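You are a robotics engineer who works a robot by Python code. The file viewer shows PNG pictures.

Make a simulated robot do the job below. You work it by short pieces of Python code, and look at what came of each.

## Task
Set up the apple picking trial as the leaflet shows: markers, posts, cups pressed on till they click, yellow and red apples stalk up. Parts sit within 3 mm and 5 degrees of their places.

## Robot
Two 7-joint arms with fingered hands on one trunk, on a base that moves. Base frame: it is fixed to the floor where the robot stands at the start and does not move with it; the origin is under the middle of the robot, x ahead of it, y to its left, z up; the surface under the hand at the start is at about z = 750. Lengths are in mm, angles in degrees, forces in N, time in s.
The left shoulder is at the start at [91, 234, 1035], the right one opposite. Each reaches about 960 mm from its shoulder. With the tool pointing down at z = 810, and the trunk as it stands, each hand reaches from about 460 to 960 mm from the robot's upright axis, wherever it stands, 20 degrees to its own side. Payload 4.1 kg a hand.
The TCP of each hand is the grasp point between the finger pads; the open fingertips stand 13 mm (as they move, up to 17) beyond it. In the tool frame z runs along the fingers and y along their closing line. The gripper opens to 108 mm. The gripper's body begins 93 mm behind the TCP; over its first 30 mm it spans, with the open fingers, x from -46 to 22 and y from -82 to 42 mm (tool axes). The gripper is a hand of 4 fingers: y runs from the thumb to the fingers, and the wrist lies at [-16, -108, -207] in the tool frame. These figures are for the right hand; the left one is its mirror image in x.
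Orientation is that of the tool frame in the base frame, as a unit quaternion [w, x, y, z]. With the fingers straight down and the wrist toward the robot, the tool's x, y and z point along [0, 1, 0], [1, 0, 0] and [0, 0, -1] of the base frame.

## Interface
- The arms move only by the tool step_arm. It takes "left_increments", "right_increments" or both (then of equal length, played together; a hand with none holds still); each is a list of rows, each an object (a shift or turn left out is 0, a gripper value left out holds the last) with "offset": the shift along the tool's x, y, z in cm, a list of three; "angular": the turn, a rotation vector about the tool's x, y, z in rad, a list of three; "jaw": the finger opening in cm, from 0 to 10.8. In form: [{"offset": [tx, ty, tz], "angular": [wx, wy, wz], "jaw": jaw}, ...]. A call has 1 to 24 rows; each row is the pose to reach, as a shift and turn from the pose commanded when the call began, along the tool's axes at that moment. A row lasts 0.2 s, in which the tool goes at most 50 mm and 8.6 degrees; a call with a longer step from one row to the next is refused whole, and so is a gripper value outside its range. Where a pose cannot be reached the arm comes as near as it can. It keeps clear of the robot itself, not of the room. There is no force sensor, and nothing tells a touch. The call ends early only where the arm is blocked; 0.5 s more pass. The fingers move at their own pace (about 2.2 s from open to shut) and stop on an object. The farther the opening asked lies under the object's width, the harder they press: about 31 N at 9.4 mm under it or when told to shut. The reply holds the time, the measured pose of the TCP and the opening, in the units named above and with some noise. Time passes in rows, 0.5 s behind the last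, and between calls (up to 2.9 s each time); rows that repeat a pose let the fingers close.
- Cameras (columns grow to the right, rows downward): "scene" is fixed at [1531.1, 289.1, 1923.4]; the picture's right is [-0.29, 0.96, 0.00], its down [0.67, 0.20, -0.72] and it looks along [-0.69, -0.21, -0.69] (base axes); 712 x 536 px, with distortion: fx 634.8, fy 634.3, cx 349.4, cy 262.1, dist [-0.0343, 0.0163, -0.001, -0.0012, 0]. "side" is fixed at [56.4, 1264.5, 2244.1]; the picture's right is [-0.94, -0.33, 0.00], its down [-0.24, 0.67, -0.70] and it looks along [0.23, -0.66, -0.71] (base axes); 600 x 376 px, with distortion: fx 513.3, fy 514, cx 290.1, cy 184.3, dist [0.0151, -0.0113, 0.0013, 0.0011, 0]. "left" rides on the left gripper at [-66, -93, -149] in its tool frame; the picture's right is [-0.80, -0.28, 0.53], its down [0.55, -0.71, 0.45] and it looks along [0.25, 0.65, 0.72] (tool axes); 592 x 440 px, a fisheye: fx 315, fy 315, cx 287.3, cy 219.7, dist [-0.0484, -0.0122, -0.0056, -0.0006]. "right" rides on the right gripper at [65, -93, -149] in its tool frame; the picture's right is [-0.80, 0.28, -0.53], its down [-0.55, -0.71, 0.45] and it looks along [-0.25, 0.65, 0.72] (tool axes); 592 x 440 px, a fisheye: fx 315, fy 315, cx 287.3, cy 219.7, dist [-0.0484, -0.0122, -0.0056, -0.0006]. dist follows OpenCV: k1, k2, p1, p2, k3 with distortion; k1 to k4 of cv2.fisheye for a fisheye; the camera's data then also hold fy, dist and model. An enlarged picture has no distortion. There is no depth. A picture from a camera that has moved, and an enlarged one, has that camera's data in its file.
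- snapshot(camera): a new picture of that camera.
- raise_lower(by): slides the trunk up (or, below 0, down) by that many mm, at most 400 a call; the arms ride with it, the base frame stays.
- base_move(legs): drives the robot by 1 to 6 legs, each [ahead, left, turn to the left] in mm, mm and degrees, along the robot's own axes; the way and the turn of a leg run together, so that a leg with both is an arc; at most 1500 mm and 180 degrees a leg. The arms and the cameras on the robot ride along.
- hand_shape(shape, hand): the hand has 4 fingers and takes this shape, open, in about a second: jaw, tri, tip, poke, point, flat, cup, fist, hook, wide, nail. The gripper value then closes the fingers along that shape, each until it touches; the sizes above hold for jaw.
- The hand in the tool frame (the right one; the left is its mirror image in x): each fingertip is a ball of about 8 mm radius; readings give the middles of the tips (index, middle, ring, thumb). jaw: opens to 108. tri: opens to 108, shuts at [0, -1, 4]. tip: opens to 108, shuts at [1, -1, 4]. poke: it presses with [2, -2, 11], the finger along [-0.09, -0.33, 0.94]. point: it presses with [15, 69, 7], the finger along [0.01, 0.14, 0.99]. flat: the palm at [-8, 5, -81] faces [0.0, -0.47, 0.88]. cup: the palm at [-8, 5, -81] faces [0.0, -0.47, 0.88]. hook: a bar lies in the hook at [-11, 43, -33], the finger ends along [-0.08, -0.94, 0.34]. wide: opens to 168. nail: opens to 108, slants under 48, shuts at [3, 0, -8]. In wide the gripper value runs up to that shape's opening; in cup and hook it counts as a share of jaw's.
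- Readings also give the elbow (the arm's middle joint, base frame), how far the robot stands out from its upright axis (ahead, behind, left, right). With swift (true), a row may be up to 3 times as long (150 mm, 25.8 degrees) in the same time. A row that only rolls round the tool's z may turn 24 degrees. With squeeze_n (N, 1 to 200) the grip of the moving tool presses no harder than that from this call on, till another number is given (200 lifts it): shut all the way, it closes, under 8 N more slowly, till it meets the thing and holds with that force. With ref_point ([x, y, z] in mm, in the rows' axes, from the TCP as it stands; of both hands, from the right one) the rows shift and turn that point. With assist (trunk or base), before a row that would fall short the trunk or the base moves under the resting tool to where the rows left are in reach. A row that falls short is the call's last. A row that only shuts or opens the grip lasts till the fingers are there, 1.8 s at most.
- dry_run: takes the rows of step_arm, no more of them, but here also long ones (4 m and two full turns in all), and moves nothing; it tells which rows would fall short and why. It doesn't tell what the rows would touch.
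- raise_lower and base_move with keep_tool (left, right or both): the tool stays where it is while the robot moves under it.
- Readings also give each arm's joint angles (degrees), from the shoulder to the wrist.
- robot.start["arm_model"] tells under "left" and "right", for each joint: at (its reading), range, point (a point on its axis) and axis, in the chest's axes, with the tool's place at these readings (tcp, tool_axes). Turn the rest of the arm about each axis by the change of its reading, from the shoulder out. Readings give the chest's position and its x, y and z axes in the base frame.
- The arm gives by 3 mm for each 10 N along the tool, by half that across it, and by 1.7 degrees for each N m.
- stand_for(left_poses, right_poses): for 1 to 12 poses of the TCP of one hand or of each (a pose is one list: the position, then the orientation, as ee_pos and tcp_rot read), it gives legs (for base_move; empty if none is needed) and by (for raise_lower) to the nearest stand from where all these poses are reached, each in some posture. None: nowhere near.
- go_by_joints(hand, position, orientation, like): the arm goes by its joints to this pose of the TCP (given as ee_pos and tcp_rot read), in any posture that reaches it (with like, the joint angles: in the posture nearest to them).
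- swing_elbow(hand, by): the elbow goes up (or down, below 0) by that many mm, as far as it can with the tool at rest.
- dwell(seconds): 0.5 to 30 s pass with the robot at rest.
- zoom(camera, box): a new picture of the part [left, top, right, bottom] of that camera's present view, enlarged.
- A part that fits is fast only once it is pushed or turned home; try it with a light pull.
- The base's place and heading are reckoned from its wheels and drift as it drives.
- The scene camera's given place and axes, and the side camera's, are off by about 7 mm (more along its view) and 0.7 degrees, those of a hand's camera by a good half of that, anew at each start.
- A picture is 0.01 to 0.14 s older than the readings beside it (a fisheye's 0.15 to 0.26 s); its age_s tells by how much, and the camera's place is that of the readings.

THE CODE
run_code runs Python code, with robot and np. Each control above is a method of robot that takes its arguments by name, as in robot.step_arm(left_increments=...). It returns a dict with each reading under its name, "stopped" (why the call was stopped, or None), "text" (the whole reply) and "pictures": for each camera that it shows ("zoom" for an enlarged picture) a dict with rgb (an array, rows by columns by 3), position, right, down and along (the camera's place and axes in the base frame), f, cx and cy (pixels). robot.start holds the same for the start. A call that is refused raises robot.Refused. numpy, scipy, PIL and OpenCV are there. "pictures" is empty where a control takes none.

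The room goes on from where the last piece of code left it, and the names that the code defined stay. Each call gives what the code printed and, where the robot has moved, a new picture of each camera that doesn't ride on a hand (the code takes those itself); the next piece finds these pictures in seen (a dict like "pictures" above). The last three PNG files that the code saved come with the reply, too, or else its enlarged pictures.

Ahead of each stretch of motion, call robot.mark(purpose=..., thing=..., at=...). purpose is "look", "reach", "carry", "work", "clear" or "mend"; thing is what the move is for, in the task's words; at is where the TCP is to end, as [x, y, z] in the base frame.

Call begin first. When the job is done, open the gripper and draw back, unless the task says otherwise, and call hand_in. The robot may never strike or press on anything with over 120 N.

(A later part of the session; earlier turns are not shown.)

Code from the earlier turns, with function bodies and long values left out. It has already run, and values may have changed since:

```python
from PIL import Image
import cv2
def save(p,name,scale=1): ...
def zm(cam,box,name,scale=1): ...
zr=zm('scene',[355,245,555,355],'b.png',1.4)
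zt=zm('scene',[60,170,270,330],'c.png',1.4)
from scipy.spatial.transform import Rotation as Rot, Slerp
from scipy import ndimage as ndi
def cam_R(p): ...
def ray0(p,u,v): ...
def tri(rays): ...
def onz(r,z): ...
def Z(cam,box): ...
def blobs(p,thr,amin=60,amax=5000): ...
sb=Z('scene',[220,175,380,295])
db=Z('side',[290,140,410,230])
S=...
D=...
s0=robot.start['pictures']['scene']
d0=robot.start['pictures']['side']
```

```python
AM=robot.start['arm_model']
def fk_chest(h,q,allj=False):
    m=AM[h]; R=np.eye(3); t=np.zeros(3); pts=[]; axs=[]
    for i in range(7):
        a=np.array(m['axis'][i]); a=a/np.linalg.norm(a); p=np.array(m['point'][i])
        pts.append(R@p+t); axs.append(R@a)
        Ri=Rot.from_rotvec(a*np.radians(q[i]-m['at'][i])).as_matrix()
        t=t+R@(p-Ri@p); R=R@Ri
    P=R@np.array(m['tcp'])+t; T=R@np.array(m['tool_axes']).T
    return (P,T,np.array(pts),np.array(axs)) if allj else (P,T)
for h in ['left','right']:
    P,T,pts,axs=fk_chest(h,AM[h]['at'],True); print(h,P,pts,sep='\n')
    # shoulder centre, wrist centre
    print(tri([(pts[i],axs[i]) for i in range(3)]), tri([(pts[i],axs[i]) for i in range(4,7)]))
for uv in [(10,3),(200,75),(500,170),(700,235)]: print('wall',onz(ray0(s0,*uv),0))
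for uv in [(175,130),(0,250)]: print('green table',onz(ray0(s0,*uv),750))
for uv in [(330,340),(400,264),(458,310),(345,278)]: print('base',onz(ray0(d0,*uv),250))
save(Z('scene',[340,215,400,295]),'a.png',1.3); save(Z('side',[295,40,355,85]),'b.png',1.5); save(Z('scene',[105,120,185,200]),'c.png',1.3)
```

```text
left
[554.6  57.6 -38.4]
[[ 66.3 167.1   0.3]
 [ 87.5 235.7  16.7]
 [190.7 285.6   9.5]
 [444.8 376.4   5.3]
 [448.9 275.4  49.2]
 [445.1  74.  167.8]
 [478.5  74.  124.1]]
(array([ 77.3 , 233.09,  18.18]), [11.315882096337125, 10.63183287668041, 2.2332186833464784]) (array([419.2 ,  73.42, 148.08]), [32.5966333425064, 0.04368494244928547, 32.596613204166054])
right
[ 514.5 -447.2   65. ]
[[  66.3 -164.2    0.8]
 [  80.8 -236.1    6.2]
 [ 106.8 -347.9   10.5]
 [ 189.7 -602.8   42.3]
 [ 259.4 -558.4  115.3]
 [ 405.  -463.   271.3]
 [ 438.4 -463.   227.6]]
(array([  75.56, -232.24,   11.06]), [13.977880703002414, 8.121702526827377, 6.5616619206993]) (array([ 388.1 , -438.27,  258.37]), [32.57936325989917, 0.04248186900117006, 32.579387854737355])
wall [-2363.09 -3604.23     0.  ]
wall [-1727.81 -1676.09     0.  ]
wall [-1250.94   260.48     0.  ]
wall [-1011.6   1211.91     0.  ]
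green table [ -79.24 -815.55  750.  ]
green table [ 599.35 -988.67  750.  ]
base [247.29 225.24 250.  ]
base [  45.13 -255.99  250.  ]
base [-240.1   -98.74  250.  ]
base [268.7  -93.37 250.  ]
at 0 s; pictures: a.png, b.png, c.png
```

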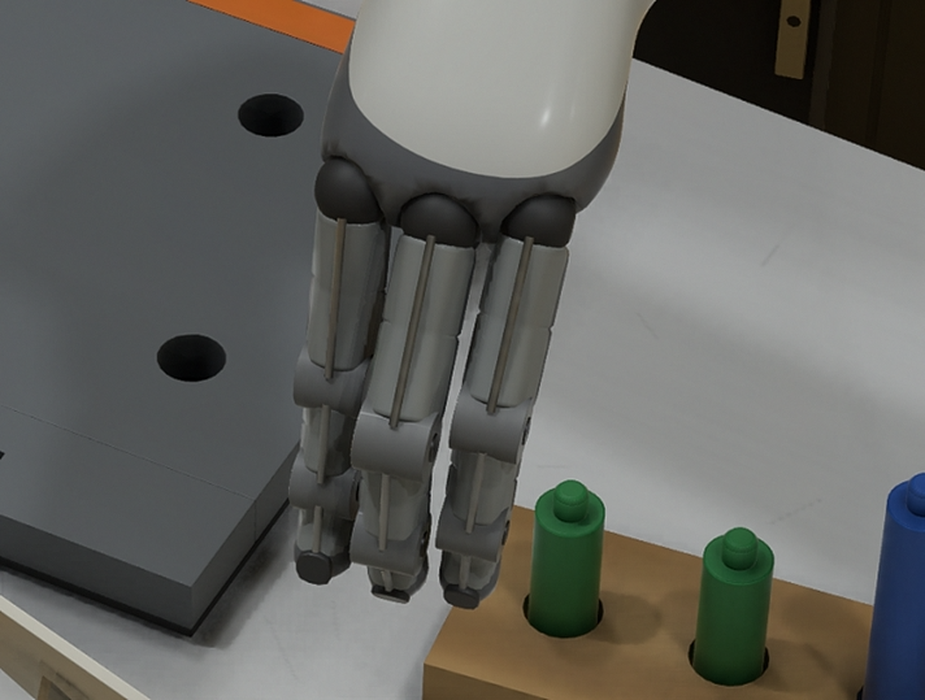

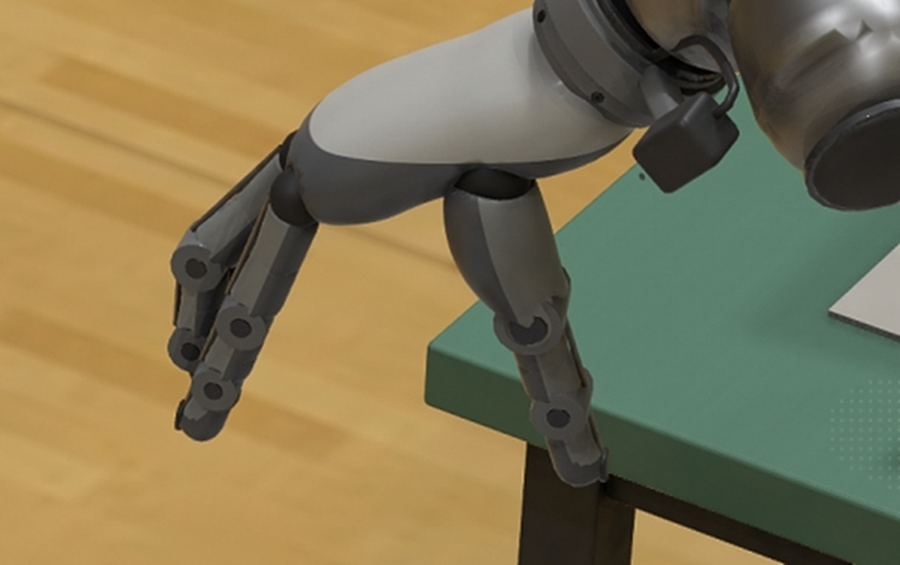

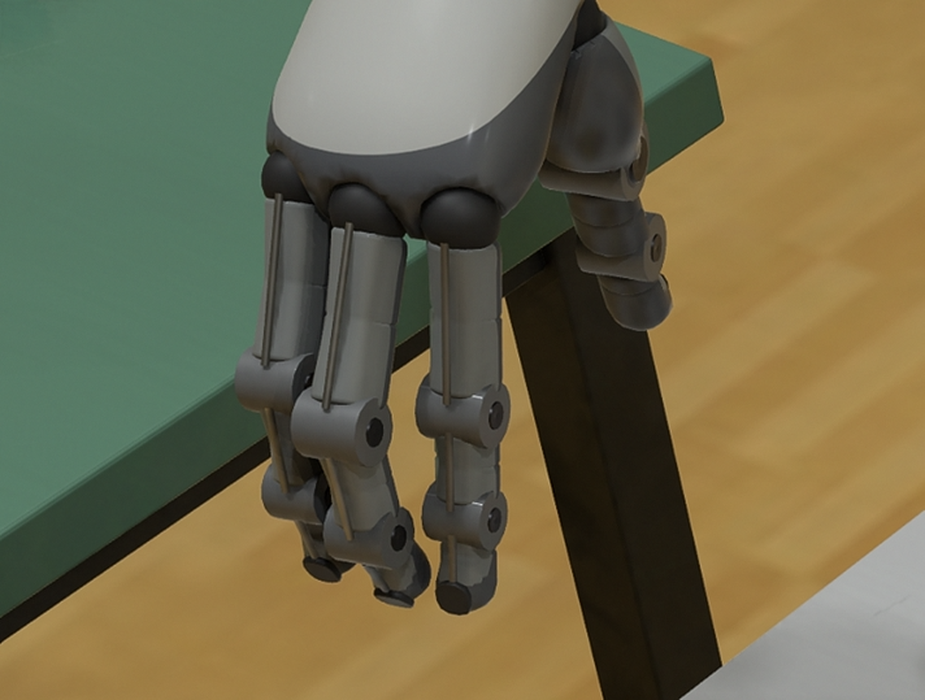

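```python
R0=np.array([[0,1,0],[1,0,0],[0,0,-1.]]).T
def Rt(yaw=0,tilt=0,roll=0):
    # yaw about vertical; tilt>0 swings the fingers forward (away from the wrist); roll about the horizontal forward axis
    return Rot.from_euler('z',yaw,degrees=True).as_matrix()@Rot.from_euler('x',roll,degrees=True).as_matrix()@Rot.from_euler('y',-tilt,degrees=True).as_matrix()@R0
def q_of(R): x,y,z,w=Rot.from_matrix(R).as_quat(); return [float(w),float(x),float(y),float(z)]
def R_of(q): return Rot.from_quat([q[1],q[2],q[3],q[0]]).as_matrix()
def ik(h,P,R,q0=None,w=0.02,it=60):
    lim=np.array(AM[h]['range'],float); mid=lim.mean(1); half=(lim[:,1]-lim[:,0])/2
    q=np.array(q0 if q0 is not None else [60,40,-30,90,60,-70,60],float)
    for k in range(it):
        p,T,pts,axs=fk_chest(h,q,True)
        e=np.r_[(P-p),200*Rot.from_matrix(R@T.T).as_rotvec()]
        J=np.vstack([np.cross(axs,p-pts).T,200*axs.T])
        Ji=J.T@np.linalg.inv(J@J.T+25*np.eye(6))
        g=-((q-mid)/half)**5*0.3
        N=np.eye(7)-np.linalg.pinv(J)@J
        dq=Ji@e+(N@g if k<it-8 else 0)
        n=np.abs(dq).max()
        if n>0.3: dq*=0.3/n
        q=np.clip(q+np.degrees(dq),lim[:,0],lim[:,1])
    p,T,pts,axs=fk_chest(h,q,True)
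    err=np.linalg.norm(np.r_[(P-p),200*Rot.from_matrix(R@T.T).as_rotvec()])
    return q,err,np.minimum(q-lim[:,0],lim[:,1]-q).min(),pts
H=dict(FR=(221,-295),FM=(242,-187),FL=(263,-79),BR=(335,-286),BM=(356,-178),BL=(377,-70),sR=(410,-245),sL=(431,-137))
poses=[('left','m1',(496,392,805),-5),('left','sR',(*H['sR'],805),-11),('left','sL',(*H['sL'],850),-11),('left','k2',(470,305,920),-5),('left','g1',(446,55,810),-5),
('left','BR',(*H['BR'],920),-35),('left','BL',(*H['BL'],920),-20),('left','FR',(*H['FR'],880),-45),('left','FM',(*H['FM'],810),-35),('left','FL',(*H['FL'],810),-20),
('left','c4',(329,273,765),0),('left','c6',(677,432,765),15),
('right','c1',(181,-449,765),-10),('right','c3',(650,-665,765),-20),('right','y3',(635,-361,780),0),('right','r3',(595,-516,780),-10),
('right','BL',(*H['BL'],950),20),('right','FL',(*H['FL'],850),20),('right','FR',(*H['FR'],900),0),('right','BR',(*H['BR'],950),0)]
def test(bx,by,hd,dz):
    Rb=Rot.from_euler('z',hd,degrees=True).as_matrix(); out=[]
    for h,n,P,yaw in poses:
        Pc=Rb.T@(np.array(P,float)-[bx,by,0])-[3.5,-1.9,1018.9+dz]
        q,err,mg,pts=ik(h,Pc,Rb.T@Rt(yaw),AM[h]['at'],it=40)
        out.append(f"{h[0]}{n}:{'X%d'%err if err>2 else int(mg)}")
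    return ' '.join(out)
import time; t=time.time()
for c in [(-200,-100,0,0),(-200,-100,0,100),(-200,-100,0,200),(-160,-130,0,150),(-250,-100,0,100),(-220,-80,-8,100)]:
    print(c,test(*c))
print(time.time()-t)
L=[list(map(float,P))+q_of(Rt(y)) for h,n,P,y in poses if h=='left']; Rr=[list(map(float,P))+q_of(Rt(y)) for h,n,P,y in poses if h=='right']
print(robot.stand_for(left_poses=L,right_poses=Rr)['text'])
```

```text
(-200, -100, 0, 0) lm1:48 lsR:36 lsL:30 lk2:35 lg1:22 lBR:32 lBL:15 lFR:17 lFM:6 lFL:X18 lc4:8 lc6:X17 rc1:X142 rc3:26 ry3:48 rr3:48 rBL:21 rFL:0 rFR:X161 rBR:1
(-200, -100, 0, 100) lm1:52 lsR:35 lsL:33 lk2:34 lg1:27 lBR:32 lBL:15 lFR:19 lFM:12 lFL:4 lc4:15 lc6:X44 rc1:X42 rc3:X25 ry3:55 rr3:54 rBL:19 rFL:5 rFR:X157 rBR:0
(-200, -100, 0, 200) lm1:60 lsR:34 lsL:38 lk2:37 lg1:37 lBR:37 lBL:20 lFR:26 lFM:22 lFL:16 lc4:27 lc6:X62 rc1:9 rc3:X74 ry3:51 rr3:59 rBL:23 rFL:15 rFR:X62 rBR:4
(-160, -130, 0, 150) lm1:51 lsR:32 lsL:27 lk2:30 lg1:24 lBR:23 lBL:8 lFR:13 lFM:9 lFL:2 lc4:18 lc6:X28 rc1:X22 rc3:41 ry3:54 rr3:54 rBL:17 rFL:7 rFR:X137 rBR:X38
(-250, -100, 0, 100) lm1:64 lsR:37 lsL:40 lk2:44 lg1:37 lBR:40 lBL:24 lFR:25 lFM:18 lFL:11 lc4:23 lc6:X121 rc1:0 rc3:X95 ry3:44 rr3:53 rBL:29 rFL:12 rFR:X80 rBR:9
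(-220, -80, -8, 100) lm1:49 lsR:34 lsL:32 lk2:31 lg1:25 lBR:31 lBL:13 lFR:18 lFM:11 lFL:3 lc4:14 lc6:X19 rc1:1 rc3:X106 ry3:41 rr3:50 rBL:28 rFL:12 rFR:X77 rBR:9
4.530772686004639
legs: [[-75.0, 0.0, 0.0]]
by: -200.0
at 0 s; pictures: scene, side
```

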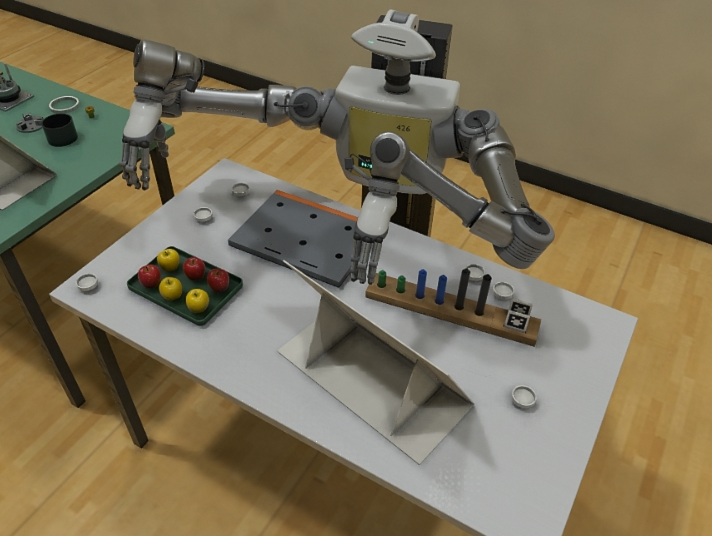

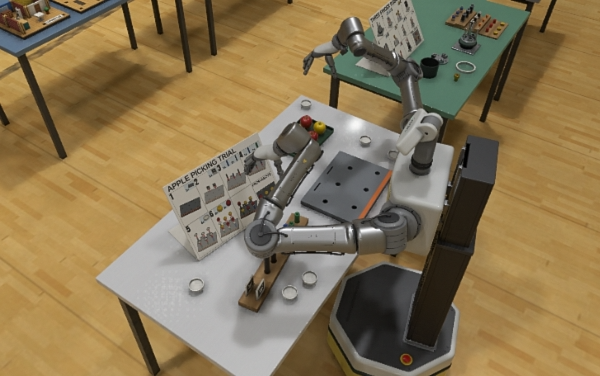

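```python
poses2=[('left','m1',(496,392,805),[-5]),('left','sR',(*H['sR'],805),[-11]),('left','k2',(470,305,920),[-5]),('left','g1',(446,55,810),[-5]),
('left','BR',(*H['BR'],920),[-20,-45]),('left','BL',(*H['BL'],920),[-20,-45]),('left','FR',(*H['FR'],880),[-30,-60]),('left','FM',(*H['FM'],810),[-30,-60]),('left','FL',(*H['FL'],810),[-30,-60]),
('left','c4',(329,273,765),[0,-30]),('left','c6',(677,432,765),[15]),
('right','c1',(181,-449,765),[0,30,60]),('right','c3',(650,-665,765),[-20]),('right','y3',(635,-361,780),[0]),
('right','BL',(*H['BL'],950),[20,50]),('right','FL',(*H['FL'],850),[30,60]),('right','FR',(*H['FR'],900),[30,60,80]),('right','BR',(*H['BR'],950),[30,60])]
def test2(bx,by,hd,dz):
    Rb=Rot.from_euler('z',hd,degrees=True).as_matrix(); out=[]
    for h,n,P,yaws in poses2:
        Pc=Rb.T@(np.array(P,float)-[bx,by,0])-[3.5,-1.9,1018.9+dz]; o=[]
        for yaw in yaws:
            q,err,mg,pts=ik(h,Pc,Rb.T@Rt(yaw),AM[h]['at'],it=40)
            o.append('X%d'%err if err>2 else str(int(mg)))
        out.append(f"{h[0]}{n}:{'/'.join(o)}")
    return ' '.join(out)
for c in [(-180,-80,0,100),(-180,-80,0,200),(-170,-100,0,130),(-150,-80,0,180),(-200,-60,-5,120),(-240,-20,-8,150)]:
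    print(c,test2(*c))
for h,P,y in [('left',(*H['BM'],900),-30),('left',(*H['FM'],810),-40),('right',(*H['FR'],900),60),('right',(*H['BM'],900),40)]:
    q,err,mg,pts=ik(h,np.array(P)-[-180,-80,1018.9+130],Rt(y),AM[h]['at']); print(h,q,err,pts[3]+[-180,-80,1018.9+130])
```

```text
(-180, -80, 0, 100) lm1:45 lsR:34 lk2:28 lg1:24 lBR:33/32 lBL:13/15 lFR:20/20 lFM:12/13 lFL:3/5 lc4:11/15 lc6:21 rc1:X41/X12/5 rc3:X2 ry3:54 rBL:14/17 rFL:0/3 rFR:X154/X77/X25 rBR:0/8
(-180, -80, 0, 200) lm1:54 lsR:31 lk2:32 lg1:34 lBR:33/37 lBL:18/20 lFR:27/27 lFM:23/22 lFL:14/15 lc4:23/26 lc6:X36 rc1:8/9/15 rc3:X62 ry3:55 rBL:18/20 rFL:10/11 rFR:X81/X34/0 rBR:4/10
(-170, -100, 0, 130) lm1:48 lsR:33 lk2:29 lg1:24 lBR:29/28 lBL:11/13 lFR:18/18 lFM:11/12 lFL:3/5 lc4:14/18 lc6:X4 rc1:X25/X7/4 rc3:29 ry3:55 rBL:15/17 rFL:3/5 rFR:X160/X92/X41 rBR:X7/6
(-150, -80, 0, 180) lm1:46 lsR:32 lk2:26 lg1:26 lBR:32/31 lBL:12/14 lFR:23/22 lFM:17/17 lFL:9/9 lc4:17/20 lc6:29 rc1:3/4/9 rc3:22 ry3:58 rBL:12/14 rFL:4/5 rFR:X143/X87/X40 rBR:X17/4
(-200, -60, -5, 120) lm1:46 lsR:34 lk2:28 lg1:26 lBR:35/34 lBL:15/17 lFR:23/23 lFM:15/16 lFL:6/8 lc4:13/17 lc6:19 rc1:2/6/13 rc3:X88 ry3:53 rBL:21/24 rFL:6/9 rFR:X80/X15/4 rBR:8/16
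(-240, -20, -8, 150) lm1:51 lsR:34 lk2:33 lg1:36 lBR:36/41 lBL:24/26 lFR:33/34 lFM:26/26 lFL:16/17 lc4:19/22 lc6:X42 rc1:14/18/26 rc3:X194 ry3:X32 rBL:29/33 rFL:15/18 rFR:2/9/16 rBR:19/28
left [ 79.52  30.75 -83.98 120.55  41.26 -74.88  83.76] 1.290777830856519e-13 [ 281.6   231.54 1122.04]
left [ 63.06  24.6  -89.15 128.4   22.8  -81.24  80.25] 1.3619580965309724e-13 [ 248.51  225.59 1001.3 ]
right [ 16.25  73.62 -23.18 144.    69.41 -63.77  12.23] 67.00408643974552 [ -17.31 -676.52 1047.8 ]
right [ 55.17  57.43 -62.5  134.44  47.22 -67.35  50.05] 4.3195733126679724e-13 [ 167.53 -579.91 1068.92]
at 0 s; pictures: none, as the robot has not moved
```

```python
rs=[robot.snapshot(camera='left') for i in range(8)]
np.set_printoptions(precision=4,suppress=True,linewidth=160)
for r in rs:
    p=r['pictures']['left']; print(r.get('left_ee_pos'),r.get('left_tcp_rot'),p['position'],p['along'],p['right'], r.get('clock'))
print(rs[0].keys()); print(rs[0]['text'])
z=robot.zoom(camera='left',box=[470,300,590,420]); print(z.keys()); p=z['pictures']['zoom']; print({k:v for k,v in p.items() if k!='rgb'})
np.set_printoptions(precision=2,suppress=True,linewidth=160)
save(p,'a.png')
save(Z('left',[250,350,450,440]),'b.png')
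save(Z('right',[0,280,120,420]),'c.png')
```

```text
None None [ 469.9  -10.5 1124.1] [ 0.6497  0.2498 -0.718 ] [-0.283  -0.7971 -0.5334] None
None None [ 469.9  -10.5 1124.1] [ 0.6497  0.2498 -0.718 ] [-0.283  -0.7971 -0.5334] None
None None [ 469.9  -10.5 1124.1] [ 0.6497  0.2498 -0.718 ] [-0.283  -0.7971 -0.5334] None
None None [ 469.9  -10.5 1124.1] [ 0.6497  0.2498 -0.718 ] [-0.283  -0.7971 -0.5334] None
None None [ 469.9  -10.5 1124.1] [ 0.6497  0.2498 -0.718 ] [-0.283  -0.7971 -0.5334] None
None None [ 469.9  -10.5 1124.1] [ 0.6497  0.2498 -0.718 ] [-0.283  -0.7971 -0.5334] None
None None [ 469.9  -10.5 1124.1] [ 0.6497  0.2498 -0.718 ] [-0.283  -0.7971 -0.5334] None
None None [ 469.9  -10.5 1124.1] [ 0.6497  0.2498 -0.718 ] [-0.283  -0.7971 -0.5334] None
dict_keys(['stopped', 'text', 'taken', 'pictures'])
taken
dict_keys(['stopped', 'text', '1.02 times; it has an f, cx and cy of its own', 'pictures'])
{'position': array([ 469.9,  -10.5, 1124.1]), 'right': array([-0.283 , -0.7971, -0.5334]), 'down': array([-0.7056,  0.5496, -0.4472]), 'along': array([ 0.6497,  0.2498, -0.718 ]), 'f': 321.8, 'cx': -98.2, 'cy': -98.2, 'age_s': 0.198}
at 0 s; pictures: a.png, b.png, c.png
```

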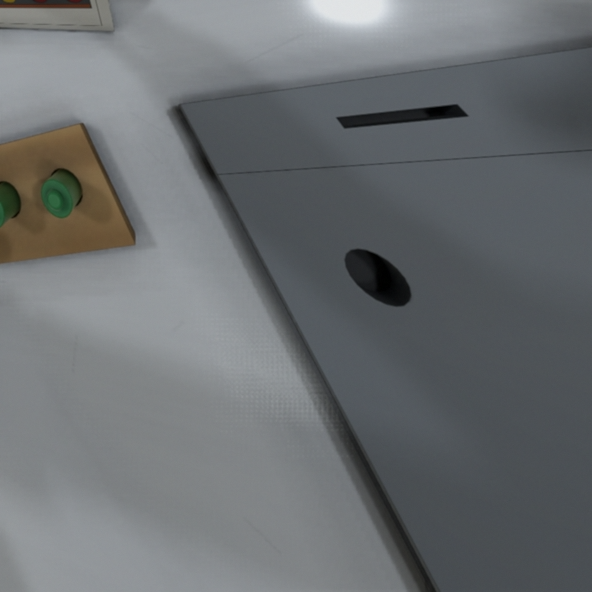

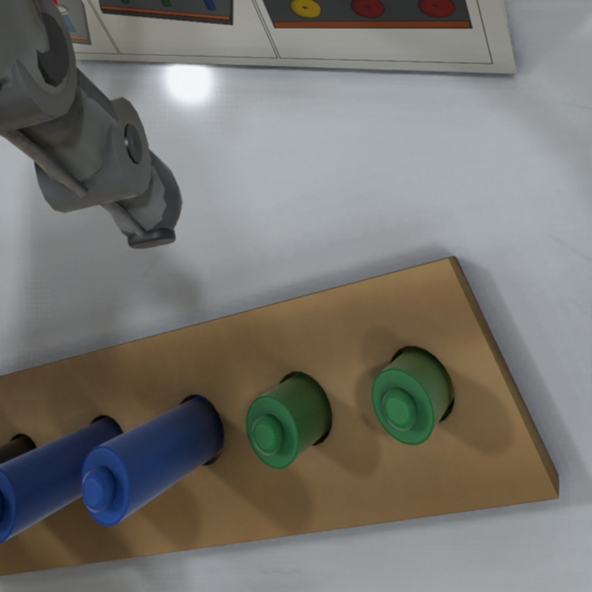

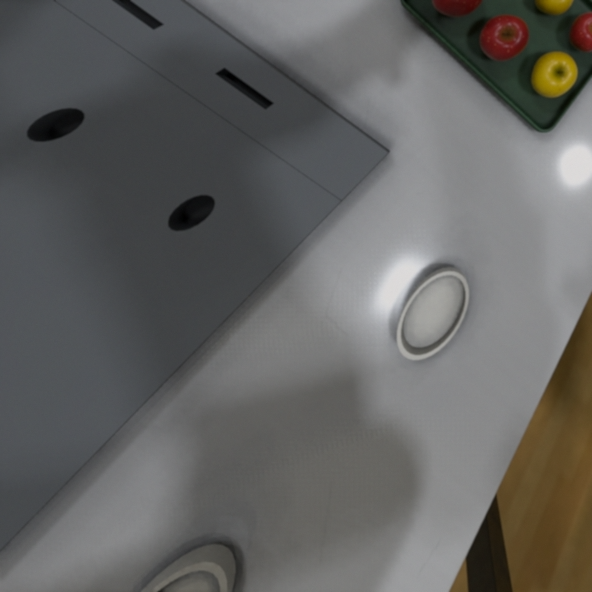

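```python
SIZE={'scene':(712,536),'side':(600,376),'left':(592,440),'right':(592,440)}
def proj0(p,X):
    X=np.atleast_2d(X).astype(float); c=(X-np.array(p['position']))@cam_R(p)
    K=np.array([[p['f'],0,p['cx']],[0,p.get('fy',p['f']),p['cy']],[0,0,1.]])
    if p.get('model')=='fisheye':
        r=np.hypot(c[:,0],c[:,1]); th=np.arctan2(r,c[:,2]); k=p['dist']; td=th*(1+k[0]*th**2+k[1]*th**4+k[2]*th**6+k[3]*th**8)
        return np.stack([p['cx']+p['f']*td*c[:,0]/r,p['cy']+p['f']*td*c[:,1]/r],1)
    if 'dist' in p:
        return cv2.projectPoints(c.reshape(-1,1,3),np.zeros(3),np.zeros(3),K,np.array(p['dist'],float))[0][:,0]
    return np.stack([p['cx']+p['f']*c[:,0]/c[:,2],p['cy']+p['f']*c[:,1]/c[:,2]],1)
ST=dict(robot.start); STAND=0
def tool(h,st=None):
    st=st or ST; return np.array(st[h+'_ee_pos'],float),R_of(st[h+'_tcp_rot'])
def tag(p,cam):
    p=dict(p); p['cam']=cam; p['stand']=STAND; p['t']=ST['clock']
    if cam in('left','right'): p['tool']=tool(cam)
    return p
def Z(cam,box): return tag(robot.zoom(camera=cam,box=[int(round(b)) for b in box])['pictures']['zoom'],cam)
def snap(cam): return tag(robot.snapshot(camera=cam)['pictures'][cam],cam)
P0={}
P0['l_board']=Z('left',[480,300,580,420]); P0['l_rack']=Z('left',[310,370,450,440]); P0['l_raw']=snap('left'); P0['r_raw']=snap('right')
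P0['r_board']=Z('right',[0,290,100,400]); P0['r_apples']=Z('right',[70,205,255,395]); P0['l_leaf']=Z('left',[265,225,465,335])
P0['s_board']=tag(sb,'scene'); P0['d_board']=tag(db,'side')
P0['s_rackA']=Z('scene',[355,250,460,320]); P0['s_rackB']=Z('scene',[445,255,555,350]); P0['s_apples']=Z('scene',[120,235,250,330])
P0['s_c12']=Z('scene',[180,165,270,235]); P0['s_c3']=Z('scene',[40,250,130,320]); P0['s_c6']=Z('scene',[480,360,570,430])
P0['d_rack']=Z('side',[230,250,330,315]); P0['d_c6']=Z('side',[150,255,240,315]); P0['d_c3']=Z('side',[270,88,360,145]); P0['d_c12']=Z('side',[330,120,420,175])
def sheet(ps,name,cols=3,w=480):
    ims=[Image.fromarray(p['rgb'] if isinstance(p,dict) else p) for p in ps]; ims=[i.resize((w,int(i.height*w/i.width)),Image.LANCZOS) for i in ims]
    rows=[ims[i:i+cols] for i in range(0,len(ims),cols)]; Hh=sum(max(i.height for i in r) for r in rows)
    out=Image.new('RGB',(cols*w,Hh)); y=0
    for r in rows:
        for j,i in enumerate(r): out.paste(i,(j*w,y))
        y+=max(i.height for i in r)
    out.save(name)
sheet([P0[k] for k in ['l_board','l_rack','r_board','r_apples']],'a.png',2,592)
sheet([P0[k] for k in ['s_rackA','s_rackB','s_c12','s_c6']],'b.png',2,712)
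sheet([P0[k] for k in ['d_rack','d_c6','d_c3','d_c12']],'c.png',2,600)
```

```text
at 0 s; pictures: a.png, b.png, c.png
```

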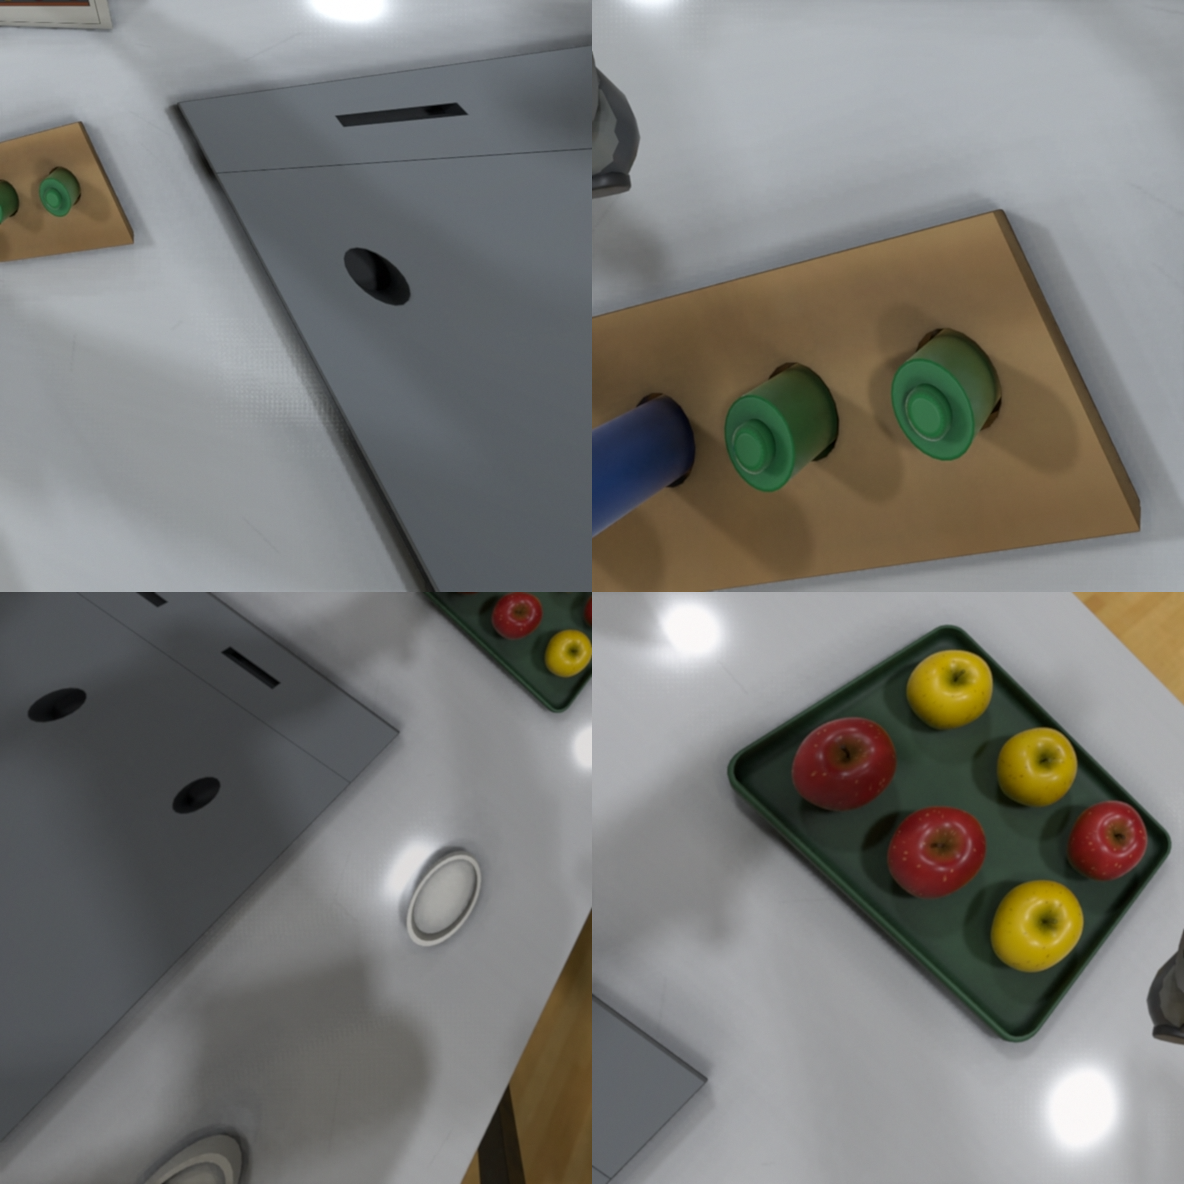

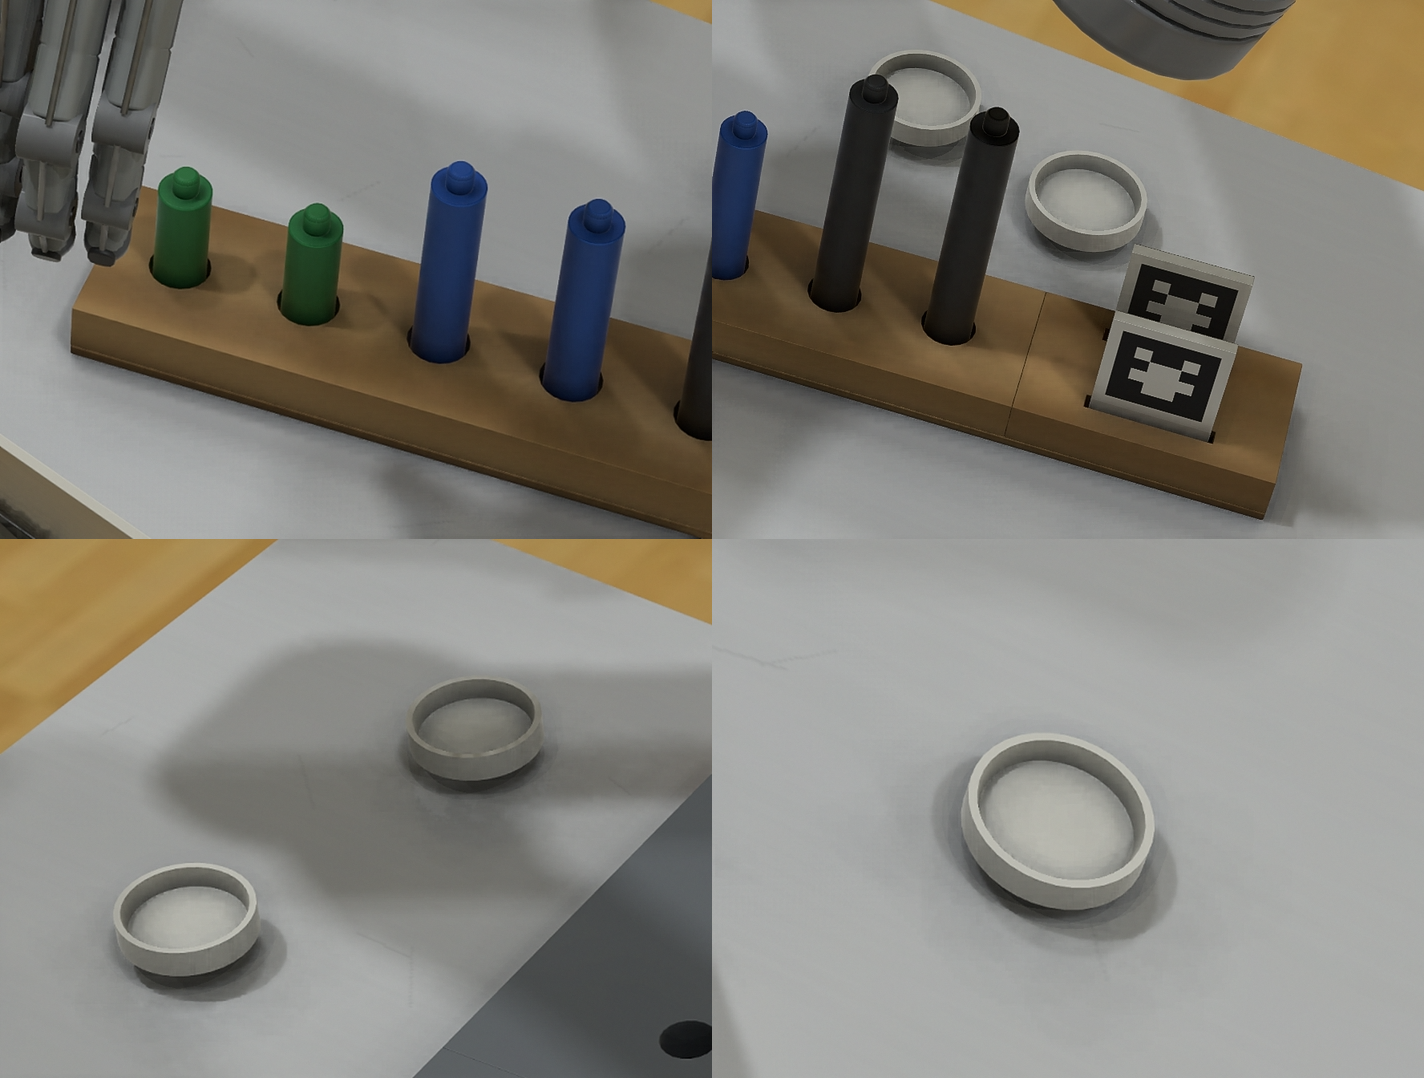

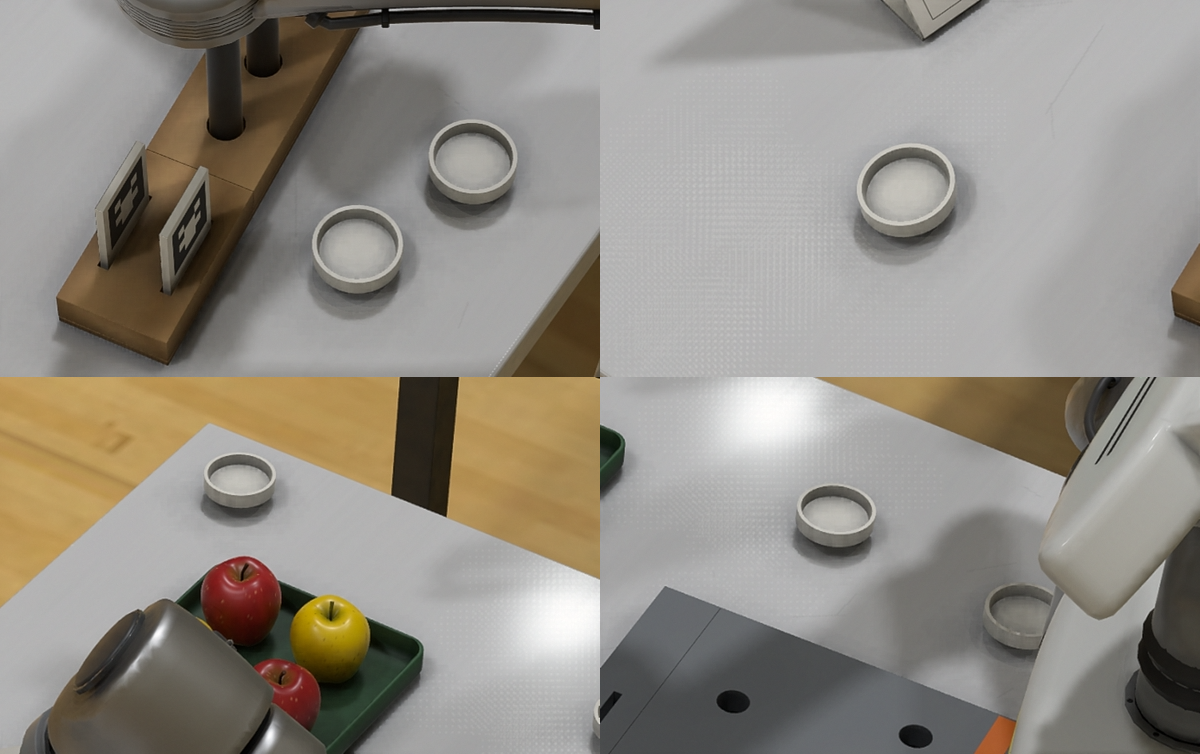

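```python
def upd(r):
    global ST
    ST=dict(r)
    if r.get('stopped'): print('STOPPED',r['stopped'])
    return r
robot.mark(purpose='reach',thing='markers (take a stand that reaches the rack and the board)',at=[377,-30,1166])
r=upd(robot.raise_lower(by=190)); 
r=upd(robot.base_move(legs=[[-185,-88,0]])); STAND=1
print(r['text'])
P1={'l_raw':snap('left'),'r_raw':snap('right')}
save(P1['l_raw'],'a.png',1.5); save(P1['r_raw'],'b.png',1.5)
```

```text
clock: 5.3
left_ee_pos: [378.2, -30.7, 1166.9]
left_tcp_rot: [-0.001, 0.706, 0.708, 0.001]
left_grip_width: 107.7
left_shape: jaw
left_fingertips: [[-9.1, 61.1, 3.3], [10.5, 61.6, 3.8], [28.0, 62.8, 0.5], [7.0, -60.8, 2.6]]
left_joint angles: [77.7, 40.4, -45.7, 129.8, 62.3, -115.6, 89.1]
left_elbow: [265.9, 288.0, 1213.8]
right_ee_pos: [340.7, -537.0, 1268.0]
right_tcp_rot: [-0.001, 0.706, 0.708, 0.001]
right_grip_width: 107.8
right_shape: jaw
right_fingertips: [[8.8, 60.6, 3.9], [-9.9, 62.5, 3.7], [-28.2, 61.9, 0.0], [-7.8, -61.4, 2.4]]
right_joint angles: [41.1, 87.1, 4.3, 119.8, 87.8, -99.2, 40.8]
right_elbow: [13.5, -689.6, 1248.0]
trunk travel left (down, up): [-717.0, 223.0]
robot x, y, heading: [-181.0, -88.4, 0.3]
stands out: [642.0, 289.0, 447.0, 684.0]
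chest position: [-177.9, -89.9, 1209.6]
chest axes: [[1.0, 0.0041, -0.0023], [-0.0041, 1.0, 0.0021], [0.0023, -0.0021, 1.0]]
at 5 s; pictures: scene, side, a.png, b.png
```

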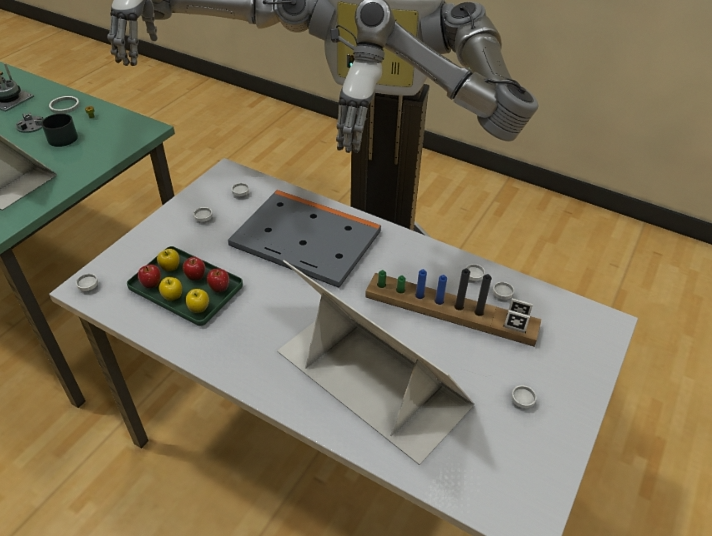

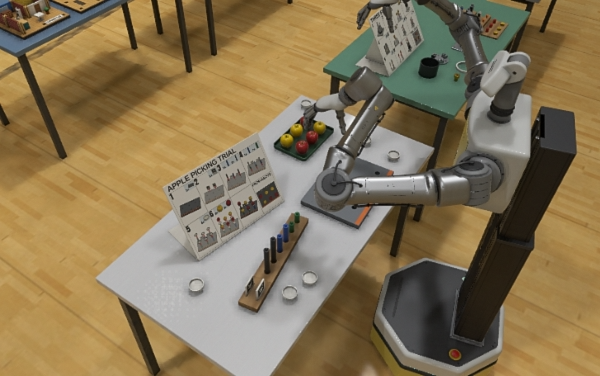

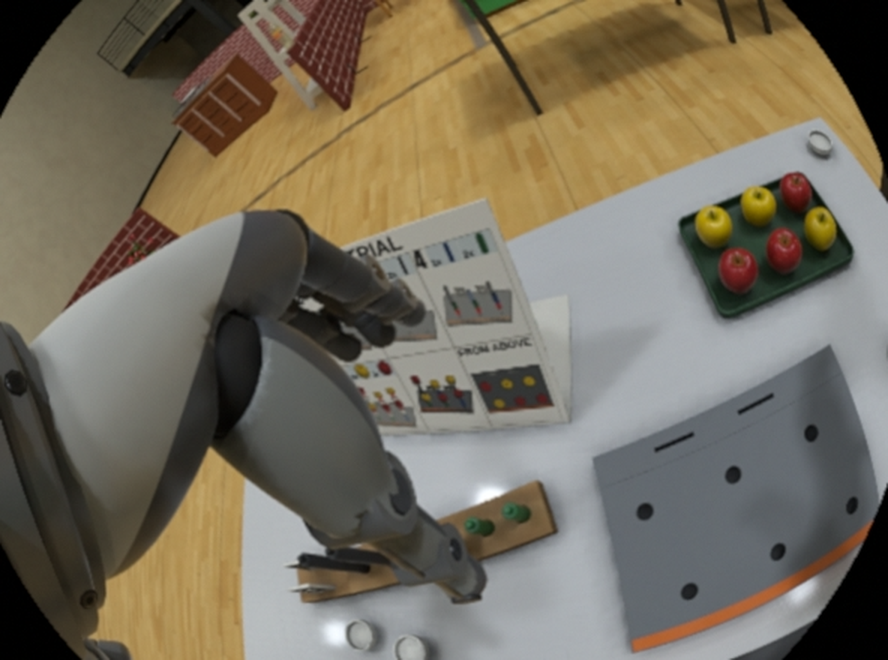

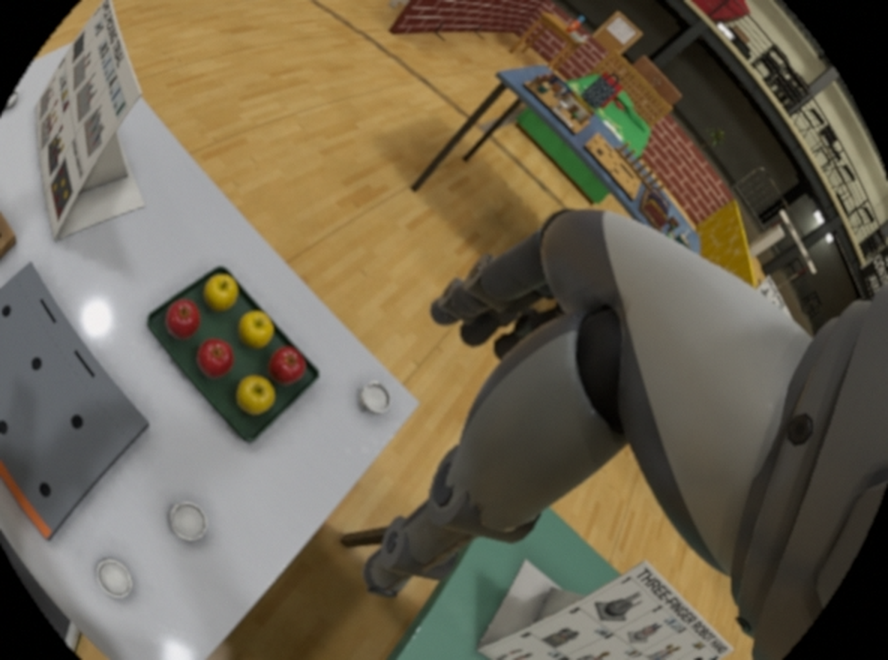

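```python
P1['l_board']=Z('left',[400,245,570,420]); P1['l_rack']=Z('left',[290,315,380,390]); P1['l_cups']=Z('left',[195,365,295,440]); P1['l_c3']=Z('left',[520,75,570,115]); P1['l_app']=Z('left',[450,110,570,215])
P1['r_board']=Z('right',[5,200,100,350]); P1['r_c12']=Z('right',[60,330,145,405]); P1['r_c3']=Z('right',[225,240,285,290]); P1['r_app']=Z('right',[95,175,215,295])
P1['s_board']=Z('scene',[222,178,388,292]); P1['s_rackA']=Z('scene',[355,250,460,320]); P1['s_rackB']=Z('scene',[445,255,555,350]); P1['d_rack']=Z('side',[230,205,330,315])
sheet([P1[k] for k in ['l_board','l_rack','l_cups','l_c3']],'a.png',2,592)
sheet([P1[k] for k in ['r_board','r_c12','r_c3','r_app']],'b.png',2,592)
sheet([P1[k] for k in ['s_board','d_rack']],'c.png',2,712)
```

```text
at 5 s; pictures: a.png, b.png, c.png
```

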